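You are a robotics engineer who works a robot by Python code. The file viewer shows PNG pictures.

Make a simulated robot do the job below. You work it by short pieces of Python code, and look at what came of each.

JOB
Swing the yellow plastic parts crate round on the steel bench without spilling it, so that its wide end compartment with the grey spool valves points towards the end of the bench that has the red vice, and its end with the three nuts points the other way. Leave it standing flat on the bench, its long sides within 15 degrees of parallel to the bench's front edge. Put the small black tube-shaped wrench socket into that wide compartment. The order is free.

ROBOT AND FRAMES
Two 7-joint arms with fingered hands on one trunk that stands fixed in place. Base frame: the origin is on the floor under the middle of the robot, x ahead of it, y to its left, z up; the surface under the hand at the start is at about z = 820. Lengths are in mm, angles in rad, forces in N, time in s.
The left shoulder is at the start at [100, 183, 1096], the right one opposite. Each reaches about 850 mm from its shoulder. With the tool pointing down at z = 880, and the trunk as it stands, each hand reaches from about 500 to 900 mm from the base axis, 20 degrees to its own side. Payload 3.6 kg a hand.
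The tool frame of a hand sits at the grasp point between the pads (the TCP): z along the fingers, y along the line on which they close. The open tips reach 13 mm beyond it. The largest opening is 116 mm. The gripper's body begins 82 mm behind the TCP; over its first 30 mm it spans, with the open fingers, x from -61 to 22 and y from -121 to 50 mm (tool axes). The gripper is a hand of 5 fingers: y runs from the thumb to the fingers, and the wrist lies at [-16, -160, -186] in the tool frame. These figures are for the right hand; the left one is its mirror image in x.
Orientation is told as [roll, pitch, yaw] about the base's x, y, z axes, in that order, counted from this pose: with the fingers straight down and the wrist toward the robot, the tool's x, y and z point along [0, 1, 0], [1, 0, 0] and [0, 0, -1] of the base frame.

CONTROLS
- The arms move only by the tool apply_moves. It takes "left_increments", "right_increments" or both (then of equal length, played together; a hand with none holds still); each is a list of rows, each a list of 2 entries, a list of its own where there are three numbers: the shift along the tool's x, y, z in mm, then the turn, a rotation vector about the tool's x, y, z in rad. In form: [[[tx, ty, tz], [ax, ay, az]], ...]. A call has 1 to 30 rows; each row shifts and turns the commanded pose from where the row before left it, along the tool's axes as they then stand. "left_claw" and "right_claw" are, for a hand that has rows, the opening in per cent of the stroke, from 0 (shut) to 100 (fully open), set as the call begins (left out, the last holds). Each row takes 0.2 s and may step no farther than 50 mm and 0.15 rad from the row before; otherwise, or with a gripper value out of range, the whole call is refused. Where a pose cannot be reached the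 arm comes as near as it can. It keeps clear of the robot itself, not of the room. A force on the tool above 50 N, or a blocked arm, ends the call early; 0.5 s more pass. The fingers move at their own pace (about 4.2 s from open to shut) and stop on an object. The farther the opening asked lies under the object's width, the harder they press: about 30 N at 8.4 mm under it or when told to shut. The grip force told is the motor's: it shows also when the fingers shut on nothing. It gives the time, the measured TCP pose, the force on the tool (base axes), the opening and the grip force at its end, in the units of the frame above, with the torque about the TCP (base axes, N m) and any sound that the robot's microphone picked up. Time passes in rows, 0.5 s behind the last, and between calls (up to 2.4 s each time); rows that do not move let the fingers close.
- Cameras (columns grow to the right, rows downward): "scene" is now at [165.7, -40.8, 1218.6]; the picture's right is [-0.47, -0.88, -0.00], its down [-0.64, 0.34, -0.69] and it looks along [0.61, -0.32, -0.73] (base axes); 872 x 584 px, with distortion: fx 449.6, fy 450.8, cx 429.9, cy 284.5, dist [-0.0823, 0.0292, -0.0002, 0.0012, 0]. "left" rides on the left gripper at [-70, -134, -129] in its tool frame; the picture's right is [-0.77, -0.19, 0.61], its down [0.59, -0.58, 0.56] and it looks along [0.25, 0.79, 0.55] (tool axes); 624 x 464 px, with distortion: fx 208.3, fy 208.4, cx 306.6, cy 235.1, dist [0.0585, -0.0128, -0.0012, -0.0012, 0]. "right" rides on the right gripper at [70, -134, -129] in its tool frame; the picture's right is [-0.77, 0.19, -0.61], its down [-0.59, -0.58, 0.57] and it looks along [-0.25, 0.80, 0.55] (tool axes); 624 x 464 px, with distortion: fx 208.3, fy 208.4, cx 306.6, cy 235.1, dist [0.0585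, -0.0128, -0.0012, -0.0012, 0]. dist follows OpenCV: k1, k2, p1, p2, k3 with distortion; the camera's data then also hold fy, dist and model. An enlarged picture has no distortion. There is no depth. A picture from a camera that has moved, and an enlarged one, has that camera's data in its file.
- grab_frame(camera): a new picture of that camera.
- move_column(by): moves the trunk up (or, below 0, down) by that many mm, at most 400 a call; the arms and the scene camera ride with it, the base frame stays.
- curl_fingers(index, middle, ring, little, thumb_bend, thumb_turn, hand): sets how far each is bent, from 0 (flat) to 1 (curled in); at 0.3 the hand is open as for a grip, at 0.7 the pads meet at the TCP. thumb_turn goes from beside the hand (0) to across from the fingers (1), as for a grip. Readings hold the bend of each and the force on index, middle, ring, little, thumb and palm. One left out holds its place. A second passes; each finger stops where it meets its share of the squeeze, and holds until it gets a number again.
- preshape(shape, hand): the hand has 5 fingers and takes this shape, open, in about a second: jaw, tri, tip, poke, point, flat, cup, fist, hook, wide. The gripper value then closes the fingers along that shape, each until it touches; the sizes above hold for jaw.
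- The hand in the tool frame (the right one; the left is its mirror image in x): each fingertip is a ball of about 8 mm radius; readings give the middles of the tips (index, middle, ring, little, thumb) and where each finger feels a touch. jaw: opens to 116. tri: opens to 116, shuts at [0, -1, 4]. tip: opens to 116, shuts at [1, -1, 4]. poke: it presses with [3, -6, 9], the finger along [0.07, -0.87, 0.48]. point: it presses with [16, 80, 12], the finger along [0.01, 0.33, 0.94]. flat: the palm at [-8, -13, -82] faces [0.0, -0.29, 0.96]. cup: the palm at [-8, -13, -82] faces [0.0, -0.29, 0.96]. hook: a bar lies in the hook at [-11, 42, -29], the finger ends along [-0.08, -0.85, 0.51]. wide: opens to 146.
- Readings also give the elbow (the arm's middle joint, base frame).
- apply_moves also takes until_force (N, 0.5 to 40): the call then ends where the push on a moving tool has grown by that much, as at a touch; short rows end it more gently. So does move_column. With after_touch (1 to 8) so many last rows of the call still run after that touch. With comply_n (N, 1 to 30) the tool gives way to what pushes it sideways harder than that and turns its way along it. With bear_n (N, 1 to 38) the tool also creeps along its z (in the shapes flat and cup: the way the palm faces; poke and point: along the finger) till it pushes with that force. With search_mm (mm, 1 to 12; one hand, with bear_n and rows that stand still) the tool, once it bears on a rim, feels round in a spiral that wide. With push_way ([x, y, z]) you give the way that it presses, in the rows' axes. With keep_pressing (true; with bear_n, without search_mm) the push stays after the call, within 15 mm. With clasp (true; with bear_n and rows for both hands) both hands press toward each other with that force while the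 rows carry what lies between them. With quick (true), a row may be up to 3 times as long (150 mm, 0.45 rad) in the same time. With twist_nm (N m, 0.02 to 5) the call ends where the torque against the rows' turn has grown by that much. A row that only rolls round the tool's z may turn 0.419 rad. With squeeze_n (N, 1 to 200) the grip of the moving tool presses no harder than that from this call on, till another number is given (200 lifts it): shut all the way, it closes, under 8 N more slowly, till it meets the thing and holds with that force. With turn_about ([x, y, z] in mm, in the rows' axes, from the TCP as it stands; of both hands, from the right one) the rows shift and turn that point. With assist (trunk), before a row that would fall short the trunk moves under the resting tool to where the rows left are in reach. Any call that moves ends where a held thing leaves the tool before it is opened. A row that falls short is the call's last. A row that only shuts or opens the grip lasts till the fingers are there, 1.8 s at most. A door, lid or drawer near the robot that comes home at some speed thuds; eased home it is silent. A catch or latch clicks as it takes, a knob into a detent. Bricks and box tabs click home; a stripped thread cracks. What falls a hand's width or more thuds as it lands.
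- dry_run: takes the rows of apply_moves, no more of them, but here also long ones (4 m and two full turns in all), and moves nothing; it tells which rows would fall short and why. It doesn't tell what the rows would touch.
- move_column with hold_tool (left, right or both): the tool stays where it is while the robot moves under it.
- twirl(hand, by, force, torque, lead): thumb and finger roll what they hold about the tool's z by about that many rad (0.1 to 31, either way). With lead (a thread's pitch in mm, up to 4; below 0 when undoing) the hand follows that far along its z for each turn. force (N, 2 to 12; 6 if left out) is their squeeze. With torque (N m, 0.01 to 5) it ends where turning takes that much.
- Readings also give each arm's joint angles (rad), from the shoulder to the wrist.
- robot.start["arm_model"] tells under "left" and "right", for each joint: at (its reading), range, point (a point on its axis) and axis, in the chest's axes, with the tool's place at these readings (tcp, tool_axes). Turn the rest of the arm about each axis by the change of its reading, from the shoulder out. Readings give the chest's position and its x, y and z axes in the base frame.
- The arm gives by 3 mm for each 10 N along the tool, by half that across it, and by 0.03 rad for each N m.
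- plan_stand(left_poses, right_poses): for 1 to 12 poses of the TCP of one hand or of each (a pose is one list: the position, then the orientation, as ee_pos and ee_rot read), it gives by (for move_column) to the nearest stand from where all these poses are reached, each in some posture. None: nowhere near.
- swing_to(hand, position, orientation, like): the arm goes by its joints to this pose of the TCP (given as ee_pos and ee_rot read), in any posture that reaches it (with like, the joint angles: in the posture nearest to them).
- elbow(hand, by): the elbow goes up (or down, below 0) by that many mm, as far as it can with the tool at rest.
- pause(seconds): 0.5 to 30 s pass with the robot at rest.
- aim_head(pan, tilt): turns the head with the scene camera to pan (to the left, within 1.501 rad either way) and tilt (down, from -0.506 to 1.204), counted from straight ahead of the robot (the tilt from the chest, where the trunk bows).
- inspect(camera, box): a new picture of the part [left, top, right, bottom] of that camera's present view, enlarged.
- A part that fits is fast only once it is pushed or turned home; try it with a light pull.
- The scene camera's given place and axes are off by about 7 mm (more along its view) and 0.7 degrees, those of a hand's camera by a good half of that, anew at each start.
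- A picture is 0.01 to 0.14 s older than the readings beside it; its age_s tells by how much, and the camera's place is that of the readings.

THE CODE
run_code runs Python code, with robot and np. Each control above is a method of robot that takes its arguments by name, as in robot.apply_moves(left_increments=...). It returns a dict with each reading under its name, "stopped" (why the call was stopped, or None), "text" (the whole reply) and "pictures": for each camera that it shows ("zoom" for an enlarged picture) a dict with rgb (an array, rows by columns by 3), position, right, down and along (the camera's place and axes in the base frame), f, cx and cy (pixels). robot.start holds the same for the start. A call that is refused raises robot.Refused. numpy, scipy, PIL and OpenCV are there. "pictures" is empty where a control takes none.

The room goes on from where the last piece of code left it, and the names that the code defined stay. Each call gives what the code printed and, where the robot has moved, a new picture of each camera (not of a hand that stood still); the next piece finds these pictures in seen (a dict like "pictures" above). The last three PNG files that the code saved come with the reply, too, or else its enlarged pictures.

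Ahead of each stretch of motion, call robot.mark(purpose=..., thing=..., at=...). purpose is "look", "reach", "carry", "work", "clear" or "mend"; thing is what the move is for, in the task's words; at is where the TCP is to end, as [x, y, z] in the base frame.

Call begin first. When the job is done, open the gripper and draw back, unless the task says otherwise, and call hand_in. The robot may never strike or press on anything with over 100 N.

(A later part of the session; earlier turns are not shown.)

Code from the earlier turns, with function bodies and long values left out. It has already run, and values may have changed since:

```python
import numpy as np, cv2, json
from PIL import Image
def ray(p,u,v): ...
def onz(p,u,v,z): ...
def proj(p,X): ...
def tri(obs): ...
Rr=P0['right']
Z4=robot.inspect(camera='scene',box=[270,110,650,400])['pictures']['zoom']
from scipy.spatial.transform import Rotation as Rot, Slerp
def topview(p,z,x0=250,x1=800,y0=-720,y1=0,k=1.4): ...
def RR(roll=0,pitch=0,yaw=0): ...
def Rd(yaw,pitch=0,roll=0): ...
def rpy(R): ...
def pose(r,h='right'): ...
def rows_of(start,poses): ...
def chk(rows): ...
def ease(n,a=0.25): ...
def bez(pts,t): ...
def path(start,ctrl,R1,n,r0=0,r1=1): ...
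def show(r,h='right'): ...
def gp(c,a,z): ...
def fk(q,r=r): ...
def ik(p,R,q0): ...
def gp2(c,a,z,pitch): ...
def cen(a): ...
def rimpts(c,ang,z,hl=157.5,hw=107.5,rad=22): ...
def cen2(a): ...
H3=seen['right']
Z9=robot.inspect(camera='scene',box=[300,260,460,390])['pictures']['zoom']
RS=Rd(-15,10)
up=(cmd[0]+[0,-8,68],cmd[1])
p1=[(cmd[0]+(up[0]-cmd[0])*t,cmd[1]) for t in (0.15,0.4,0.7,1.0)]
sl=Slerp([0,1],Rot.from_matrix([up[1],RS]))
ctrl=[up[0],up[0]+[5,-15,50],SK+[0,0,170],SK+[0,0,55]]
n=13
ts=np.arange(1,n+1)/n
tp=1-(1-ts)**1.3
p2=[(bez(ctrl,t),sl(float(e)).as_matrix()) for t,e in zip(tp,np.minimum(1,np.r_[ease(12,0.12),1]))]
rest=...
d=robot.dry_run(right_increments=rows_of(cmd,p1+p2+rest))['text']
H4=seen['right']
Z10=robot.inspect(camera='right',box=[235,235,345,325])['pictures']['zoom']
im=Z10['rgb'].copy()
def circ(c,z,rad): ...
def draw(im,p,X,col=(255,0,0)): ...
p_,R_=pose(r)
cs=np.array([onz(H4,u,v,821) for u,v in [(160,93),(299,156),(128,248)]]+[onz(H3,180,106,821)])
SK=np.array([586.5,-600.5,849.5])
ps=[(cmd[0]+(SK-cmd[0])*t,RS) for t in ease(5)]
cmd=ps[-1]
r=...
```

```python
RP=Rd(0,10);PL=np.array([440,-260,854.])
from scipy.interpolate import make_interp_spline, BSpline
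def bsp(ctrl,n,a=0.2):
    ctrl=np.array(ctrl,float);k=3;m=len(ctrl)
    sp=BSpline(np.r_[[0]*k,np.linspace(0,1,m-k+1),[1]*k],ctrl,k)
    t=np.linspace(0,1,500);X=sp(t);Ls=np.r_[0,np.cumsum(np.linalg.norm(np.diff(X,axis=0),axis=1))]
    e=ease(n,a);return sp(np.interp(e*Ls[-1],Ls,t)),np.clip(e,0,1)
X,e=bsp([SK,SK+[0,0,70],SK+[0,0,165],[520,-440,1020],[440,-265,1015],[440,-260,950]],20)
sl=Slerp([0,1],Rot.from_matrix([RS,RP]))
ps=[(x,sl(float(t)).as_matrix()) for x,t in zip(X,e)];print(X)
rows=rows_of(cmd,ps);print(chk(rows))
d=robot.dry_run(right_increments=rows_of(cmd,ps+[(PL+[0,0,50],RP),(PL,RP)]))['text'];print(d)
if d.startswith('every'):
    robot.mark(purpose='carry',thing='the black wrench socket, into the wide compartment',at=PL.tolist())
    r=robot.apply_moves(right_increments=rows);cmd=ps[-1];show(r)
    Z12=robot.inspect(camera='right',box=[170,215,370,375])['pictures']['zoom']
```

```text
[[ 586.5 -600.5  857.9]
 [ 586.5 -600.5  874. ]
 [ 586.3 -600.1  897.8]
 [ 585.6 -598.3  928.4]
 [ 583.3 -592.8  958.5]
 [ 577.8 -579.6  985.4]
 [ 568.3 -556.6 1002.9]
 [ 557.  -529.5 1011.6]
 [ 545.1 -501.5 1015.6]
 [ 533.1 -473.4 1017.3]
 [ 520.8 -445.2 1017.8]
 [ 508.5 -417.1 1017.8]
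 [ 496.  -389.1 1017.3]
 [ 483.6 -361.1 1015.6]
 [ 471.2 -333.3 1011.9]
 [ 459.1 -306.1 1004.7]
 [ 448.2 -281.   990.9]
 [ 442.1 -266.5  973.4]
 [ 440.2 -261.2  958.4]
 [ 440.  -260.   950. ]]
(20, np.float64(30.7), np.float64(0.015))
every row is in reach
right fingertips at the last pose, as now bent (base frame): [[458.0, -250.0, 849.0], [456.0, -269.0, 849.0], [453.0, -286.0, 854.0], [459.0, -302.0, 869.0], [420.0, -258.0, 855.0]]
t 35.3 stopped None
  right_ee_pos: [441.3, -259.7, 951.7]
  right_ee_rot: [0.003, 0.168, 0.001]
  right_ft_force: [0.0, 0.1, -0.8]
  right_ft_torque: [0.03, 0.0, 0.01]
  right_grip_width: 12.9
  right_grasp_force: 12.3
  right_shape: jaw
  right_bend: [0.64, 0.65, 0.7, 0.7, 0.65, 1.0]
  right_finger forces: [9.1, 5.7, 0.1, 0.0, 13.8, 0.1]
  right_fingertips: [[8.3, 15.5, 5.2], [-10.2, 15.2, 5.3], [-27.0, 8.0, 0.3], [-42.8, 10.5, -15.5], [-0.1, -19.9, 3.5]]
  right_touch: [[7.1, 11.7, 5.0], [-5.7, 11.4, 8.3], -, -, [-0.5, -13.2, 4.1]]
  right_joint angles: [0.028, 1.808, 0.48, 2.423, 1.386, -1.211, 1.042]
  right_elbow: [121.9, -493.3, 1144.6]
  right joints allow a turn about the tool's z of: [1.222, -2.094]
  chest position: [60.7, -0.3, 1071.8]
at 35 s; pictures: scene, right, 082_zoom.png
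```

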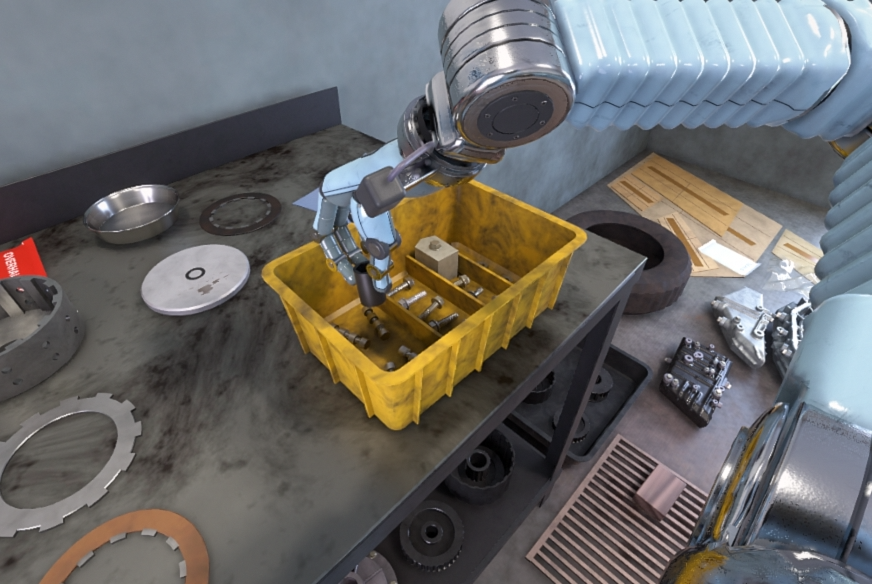

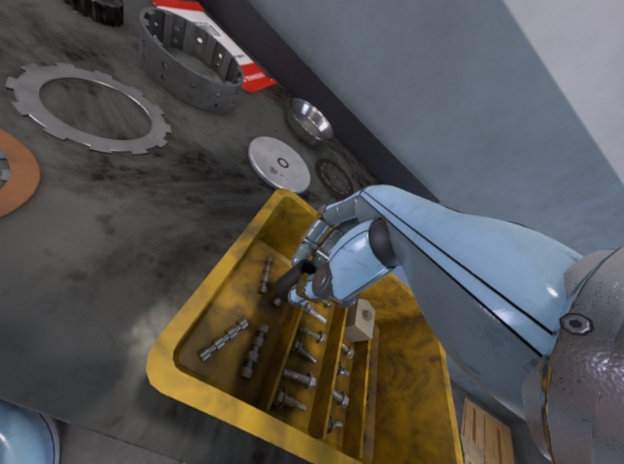

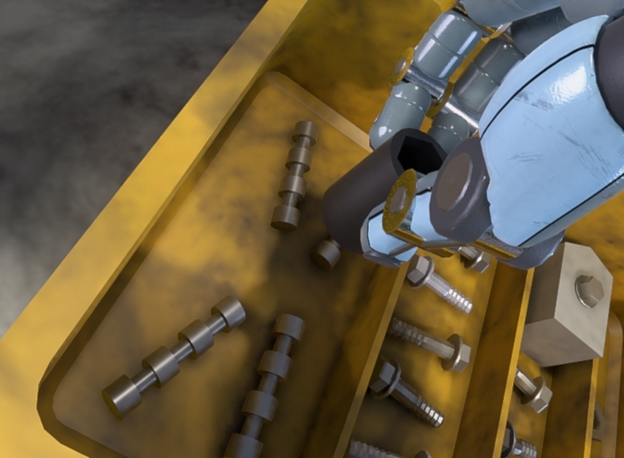

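```python
Z13=robot.inspect(camera='scene',box=[320,240,430,325])['pictures']['zoom']
Z14=robot.inspect(camera='right',box=[245,225,345,310])['pictures']['zoom']
p_,R_=pose(r)
def cyl(im,p,c,ax,col):
    ax=ax/np.linalg.norm(ax);u=np.cross(ax,[0,1,0]);u/=np.linalg.norm(u);v=np.cross(ax,u);t=np.linspace(0,2*np.pi,40)
    for h in (-10,27.5): draw(im,p,c+ax*h+13.3*(np.outer(np.cos(t),u)+np.outer(np.sin(t),v)),col)
ims=[]
for Z in (Z14,Z13):
    im=Z['rgb'].copy();c=p_+R_@[0,0,4.5]
    cyl(im,Z,c,np.array([0,0,-1.]),(255,0,0));cyl(im,Z,c,R_[:,2],(0,255,0));ims.append(im)
Image.fromarray(ims[0]).save('a.png');Image.fromarray(ims[1]).save('b.png')
Image.fromarray(topview(Z12,830,330,560,-370,-190,3)).save('top.png')
print(tri([(Z12,284,225),(Z9,378,378)]),tri([(Z12,323,260),(Z9,463,340)]))
```

```text
(array([ 450.3, -261.1,  846.7]), [3.7753254247251187, 3.775325424725226]) (array([ 449.1, -287.7,  840.7]), [4.223173752919525, 4.223173752919582])
at 35 s; pictures: a.png, b.png, top.png
```

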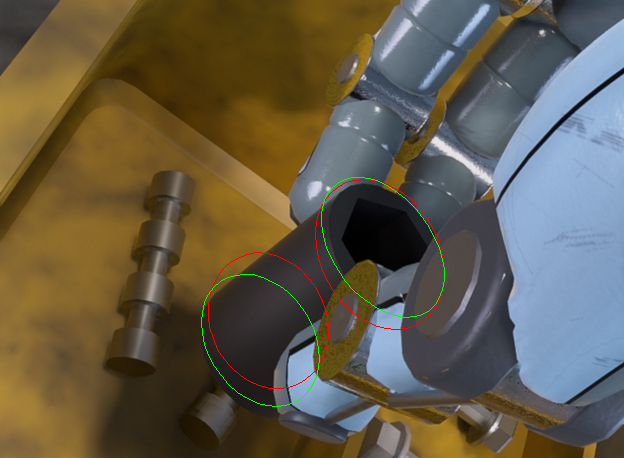

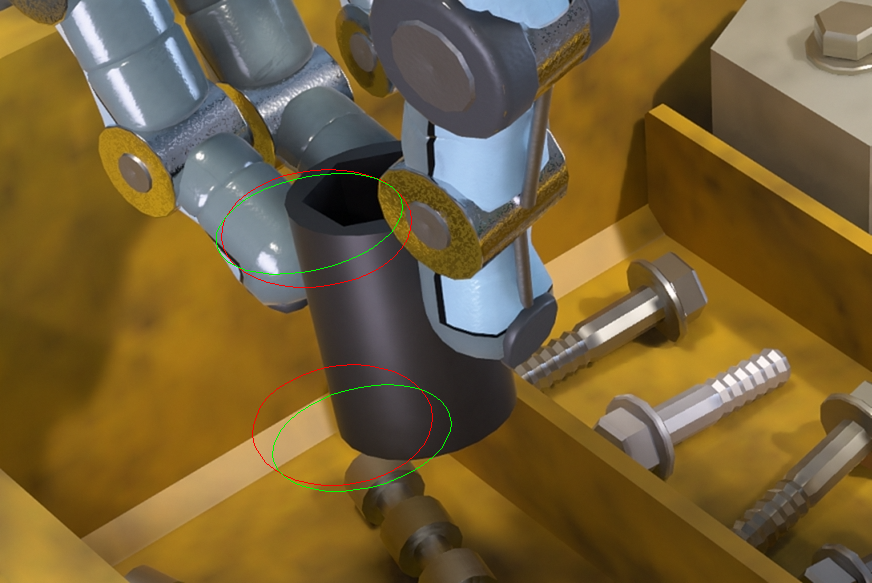

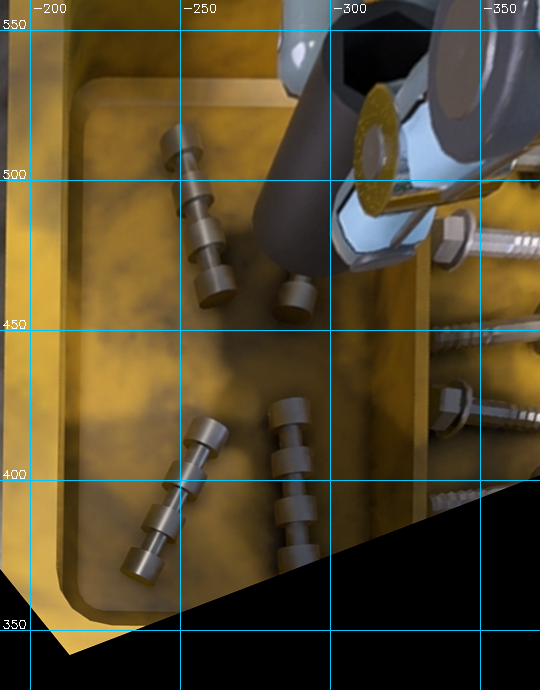

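```python
RP=Rd(12,2);PL=np.array([442,-257,854.])
ps=path(cmd,[PL+[0,0,60],PL+[0,0,12]],RP,8,0,0.8)
p3=[(PL+[0,0,z],RP) for z in (9,6,4,2,0,-2,-4,-6)]
d=robot.dry_run(right_increments=rows_of(cmd,ps+p3+[(PL+[0,0,130],Rd(12,8))]))['text'];print(d)
if d.startswith('every'):
    robot.mark(purpose='carry',thing='the black wrench socket, into the wide compartment',at=PL.tolist())
    r=robot.apply_moves(right_increments=rows_of(cmd,ps));cmd=ps[-1];print(r['stopped'],r['right_ee_pos'],r['right_ft_force'],r['right_finger forces'])
    if r['stopped'] is None and np.linalg.norm(r['right_ft_force'])<3:
        r=robot.apply_moves(right_increments=rows_of(cmd,p3),until_force=2.0)
    show(r)
    Z13=robot.inspect(camera='scene',box=[300,260,470,390])['pictures']['zoom']
    Z14=robot.inspect(camera='right',box=[215,215,365,345])['pictures']['zoom']
```

```text
every row is in reach
right fingertips at the last pose, as now bent (base frame): [[455.0, -244.0, 979.0], [458.0, -262.0, 979.0], [456.0, -280.0, 985.0], [464.0, -295.0, 1000.0], [422.0, -260.0, 985.0]]
None [440.7, -255.7, 866.8] [0.0, 0.1, -1.2] [8.9, 5.7, 0.0, 0.0, 13.5, 0.0]
t 39.4 stopped stopped in row 8 (right hand): the force on the tool changed by as much as was asked; the commanded pose now lies on the row's line, as far along as the tool got
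  right_ee_pos: [442.8, -255.6, 854.2]
  right_ee_rot: [0.002, 0.038, 0.209]
  right_ft_force: [-0.8, 0.1, -0.1]
  right_ft_torque: [0.02, -0.01, -0.02]
  right_grip_width: 13.0
  right_grasp_force: 12.3
  right_shape: jaw
  right_bend: [0.64, 0.65, 0.7, 0.7, 0.65, 1.0]
  right_finger forces: [8.9, 6.0, 0.1, 0.0, 13.7, 0.0]
  right_fingertips: [[8.3, 15.5, 5.2], [-9.4, 14.9, 5.6], [-27.0, 8.0, 0.3], [-42.8, 10.5, -15.5], [1.2, -20.1, 4.0]]
  right_touch: [[7.3, 10.8, 5.1], [-5.1, 9.8, 8.8], -, -, [1.3, -14.8, 3.9]]
  right_joint angles: [-0.134, 1.525, 0.248, 2.494, 0.915, -0.951, 0.859]
  right_elbow: [89.3, -503.9, 1054.7]
  right joints allow a turn about the tool's z of: [0.0, -0.349]
  chest position: [58.9, -0.3, 1071.6]
  stopped in row 8 (right hand): the force on the tool changed by as much as was asked; the commanded pose now lies on the row's line, as far along as the tool got
at 39 s; pictures: scene, right, 089_zoom.png, 090_zoom.png
```

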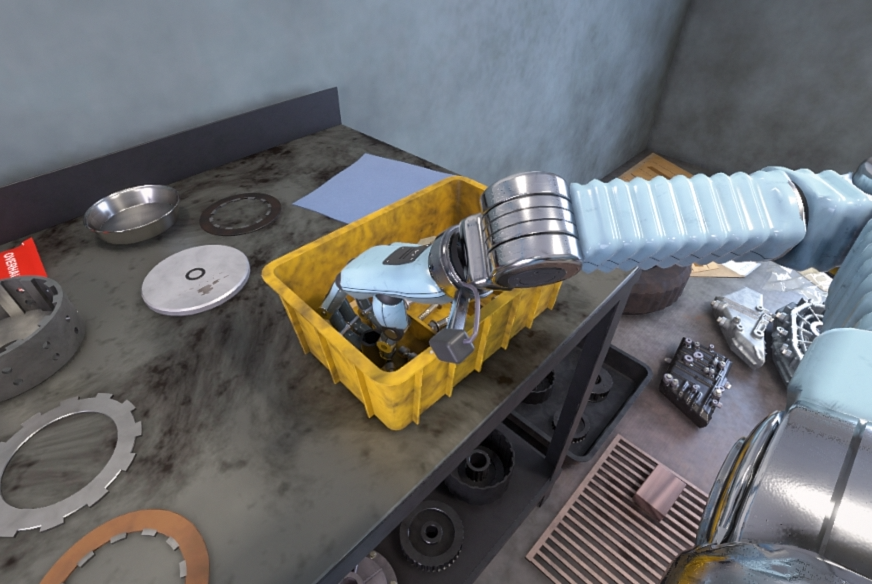

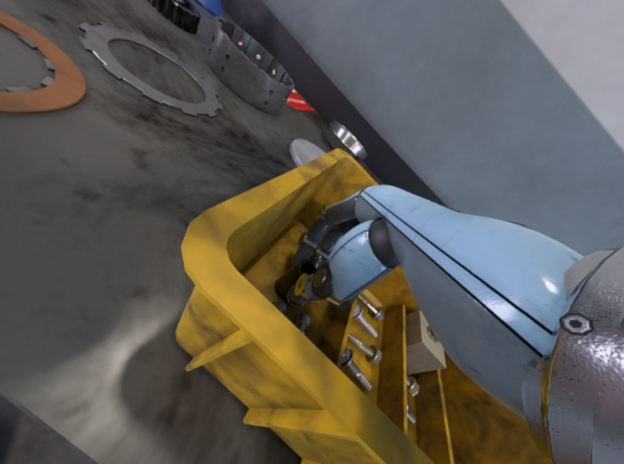

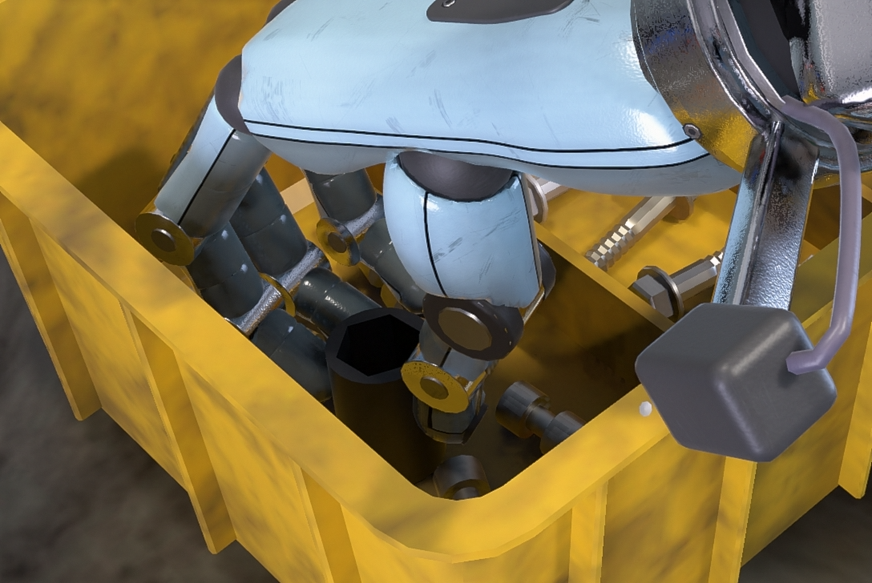

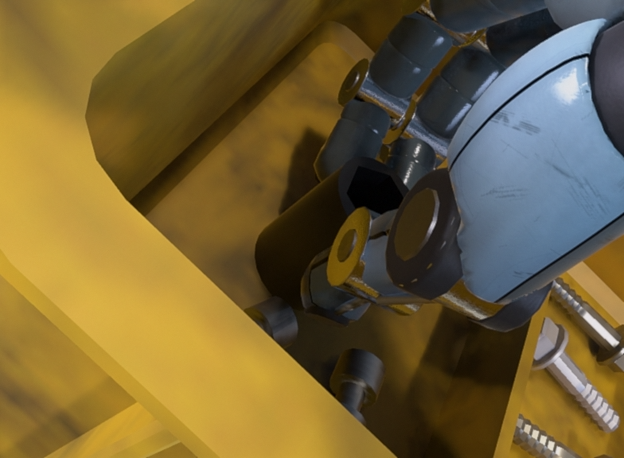

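```python
cur=pose(r);END=np.array([430,-400,1085.])
X,e=bsp([cur[0],cur[0]+[0,0,70],cur[0]+[0,0,150],[440,-300,1070],END],12)
sl=Slerp([0,1],Rot.from_matrix([cur[1],Rd(12,8)]))
ps=[(x,sl(float(min(1,t*2))).as_matrix()) for x,t in zip(X,e)]
rows=rows_of(cur,ps);print(chk(rows))
d=robot.dry_run(right_increments=rows)['text'];print(d)
if d.startswith('every'):
    robot.mark(purpose='clear',thing='the black wrench socket and the crate',at=END.tolist())
    r=robot.apply_moves(right_increments=[[[0,0,0],[0,0,0]]],right_claw=40);print(r['right_grip_width'],r['right_finger forces'],r['stopped'])
    if r['right_grip_width']>36:
        r=robot.apply_moves(right_increments=rows)
    show(r)
    Z15=robot.inspect(camera='scene',box=[240,140,640,440])['pictures']['zoom']
    Z16=robot.inspect(camera='right',box=[20,200,340,464])['pictures']['zoom']
```

```text
(12, np.float64(30.8), np.float64(0.02))
every row is in reach
right fingertips at the last pose, as now bent (base frame): [[441.0, -388.0, 1078.0], [444.0, -406.0, 1078.0], [442.0, -425.0, 1084.0], [450.0, -439.0, 1099.0], [408.0, -403.0, 1083.0]]
46.0 [0.1, 0.0, 0.0, 0.1, 0.1, 0.0] None
t 43.6 stopped None
  right_ee_pos: [429.1, -400.3, 1083.3]
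  right_ee_rot: [0.002, 0.134, 0.21]
  right_ft_force: [0.1, -0.9, 0.0]
  right_ft_torque: [0.05, 0.0, -0.01]
  right_grip_width: 46.2
  right_grasp_force: 0.0
  right_shape: jaw
  right_bend: [0.54, 0.54, 0.54, 0.54, 0.54, 1.0]
  right_finger forces: [0.0, 0.0, 0.1, 0.1, 0.0, 0.0]
  right_fingertips: [[7.8, 31.2, 4.0], [-9.4, 31.6, 5.0], [-26.9, 32.0, -1.4], [-44.1, 35.2, -16.5], [-0.5, -31.7, 4.5]]
  right_joint angles: [0.038, 1.571, 0.955, 1.878, 1.723, -1.628, 0.166]
  right_elbow: [102.8, -502.2, 1088.6]
  right joints allow a turn about the tool's z of: [1.92, -0.873]
  chest position: [58.9, -0.4, 1072.0]
at 44 s; pictures: scene, right, 095_zoom.png, 096_zoom.png
```

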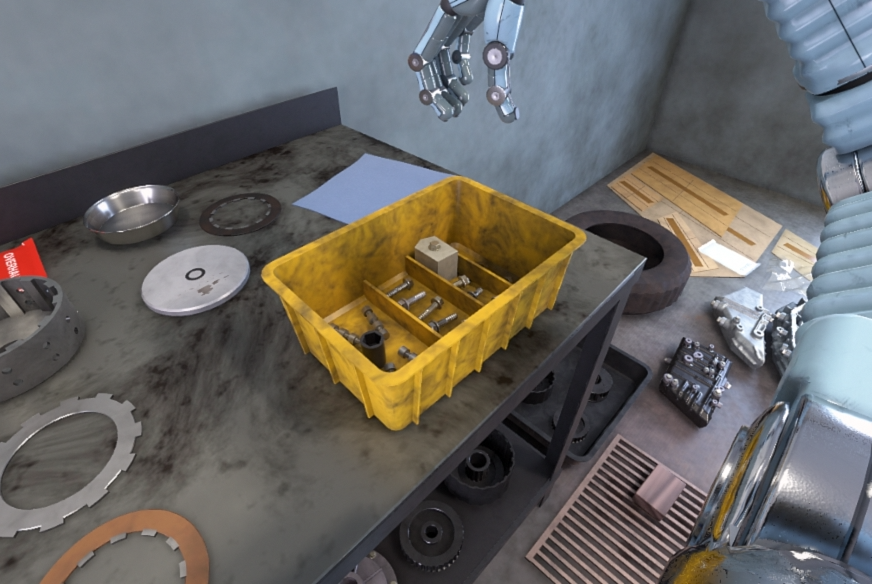

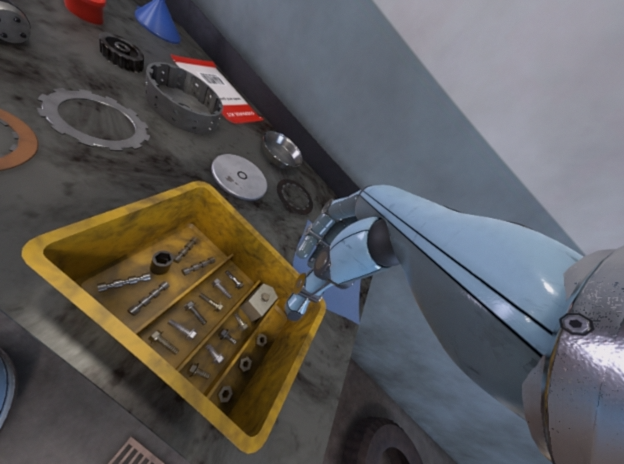

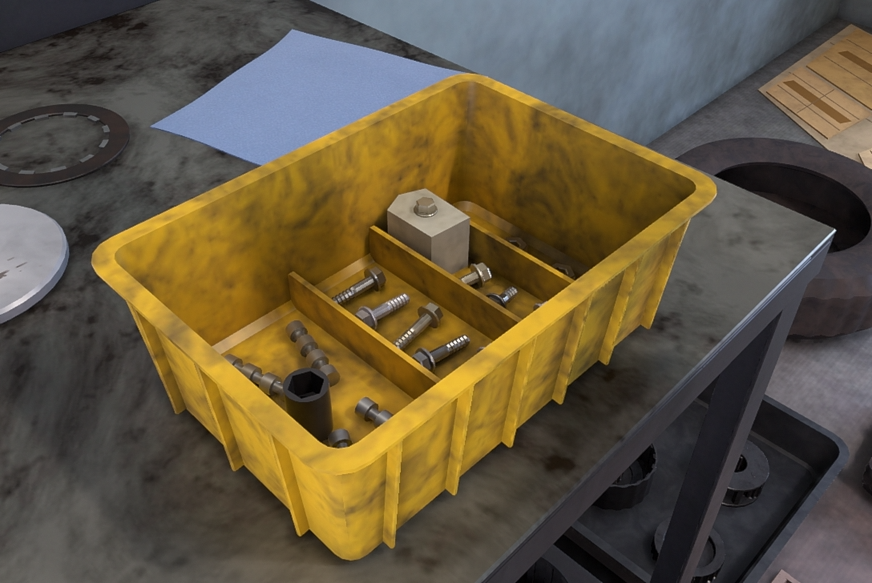

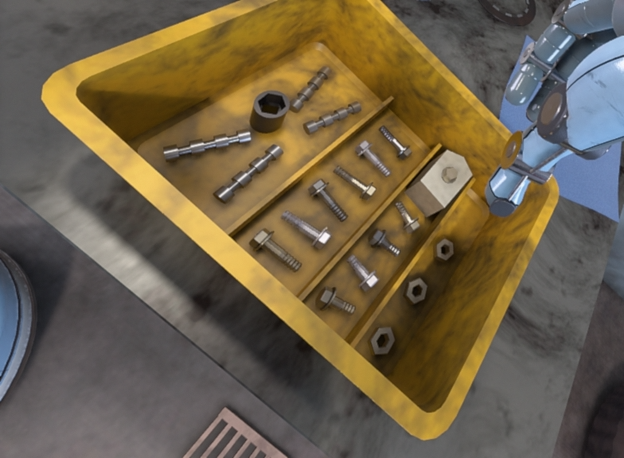

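```python
def ang(a,b): return np.degrees(np.arctan2(b[1]-a[1],b[0]-a[0]))
print('crate long side',ang(onz(Z15,372,465,935),onz(Z15,712,198,935)),'bench edge',ang(onz(Z15,424,580,823),onz(Z15,831,229,823)))
def cc(a,b):
    d=(b-a)[:2];n=np.array([d[1],-d[0]]);return (a+b)[:2]/2+n/2,ang(a,b),np.linalg.norm(d)
b4=cc(onz(Z4,82,179,825),onz(Z4,281,100,825));af=cc(onz(Z15,151,126,825),onz(Z15,293,29,825))
print(b4,af,'shift',np.linalg.norm(b4[0]-af[0]),'turn',af[1]-b4[1])
```

```text
crate long side -90.49277923363904 bench edge -92.54191861555451
(array([ 732.3, -517.3]), np.float64(-90.56783381409106), np.float64(240.91517678949344)) (array([ 743. , -549.1]), np.float64(-72.50132969985494), np.float64(241.57888961473736)) shift 33.51161467438169 turn 18.066504114236125
at 44 s; pictures: none, as the robot has not moved
```

Request:
hand_in()

```text
Handed in.
```

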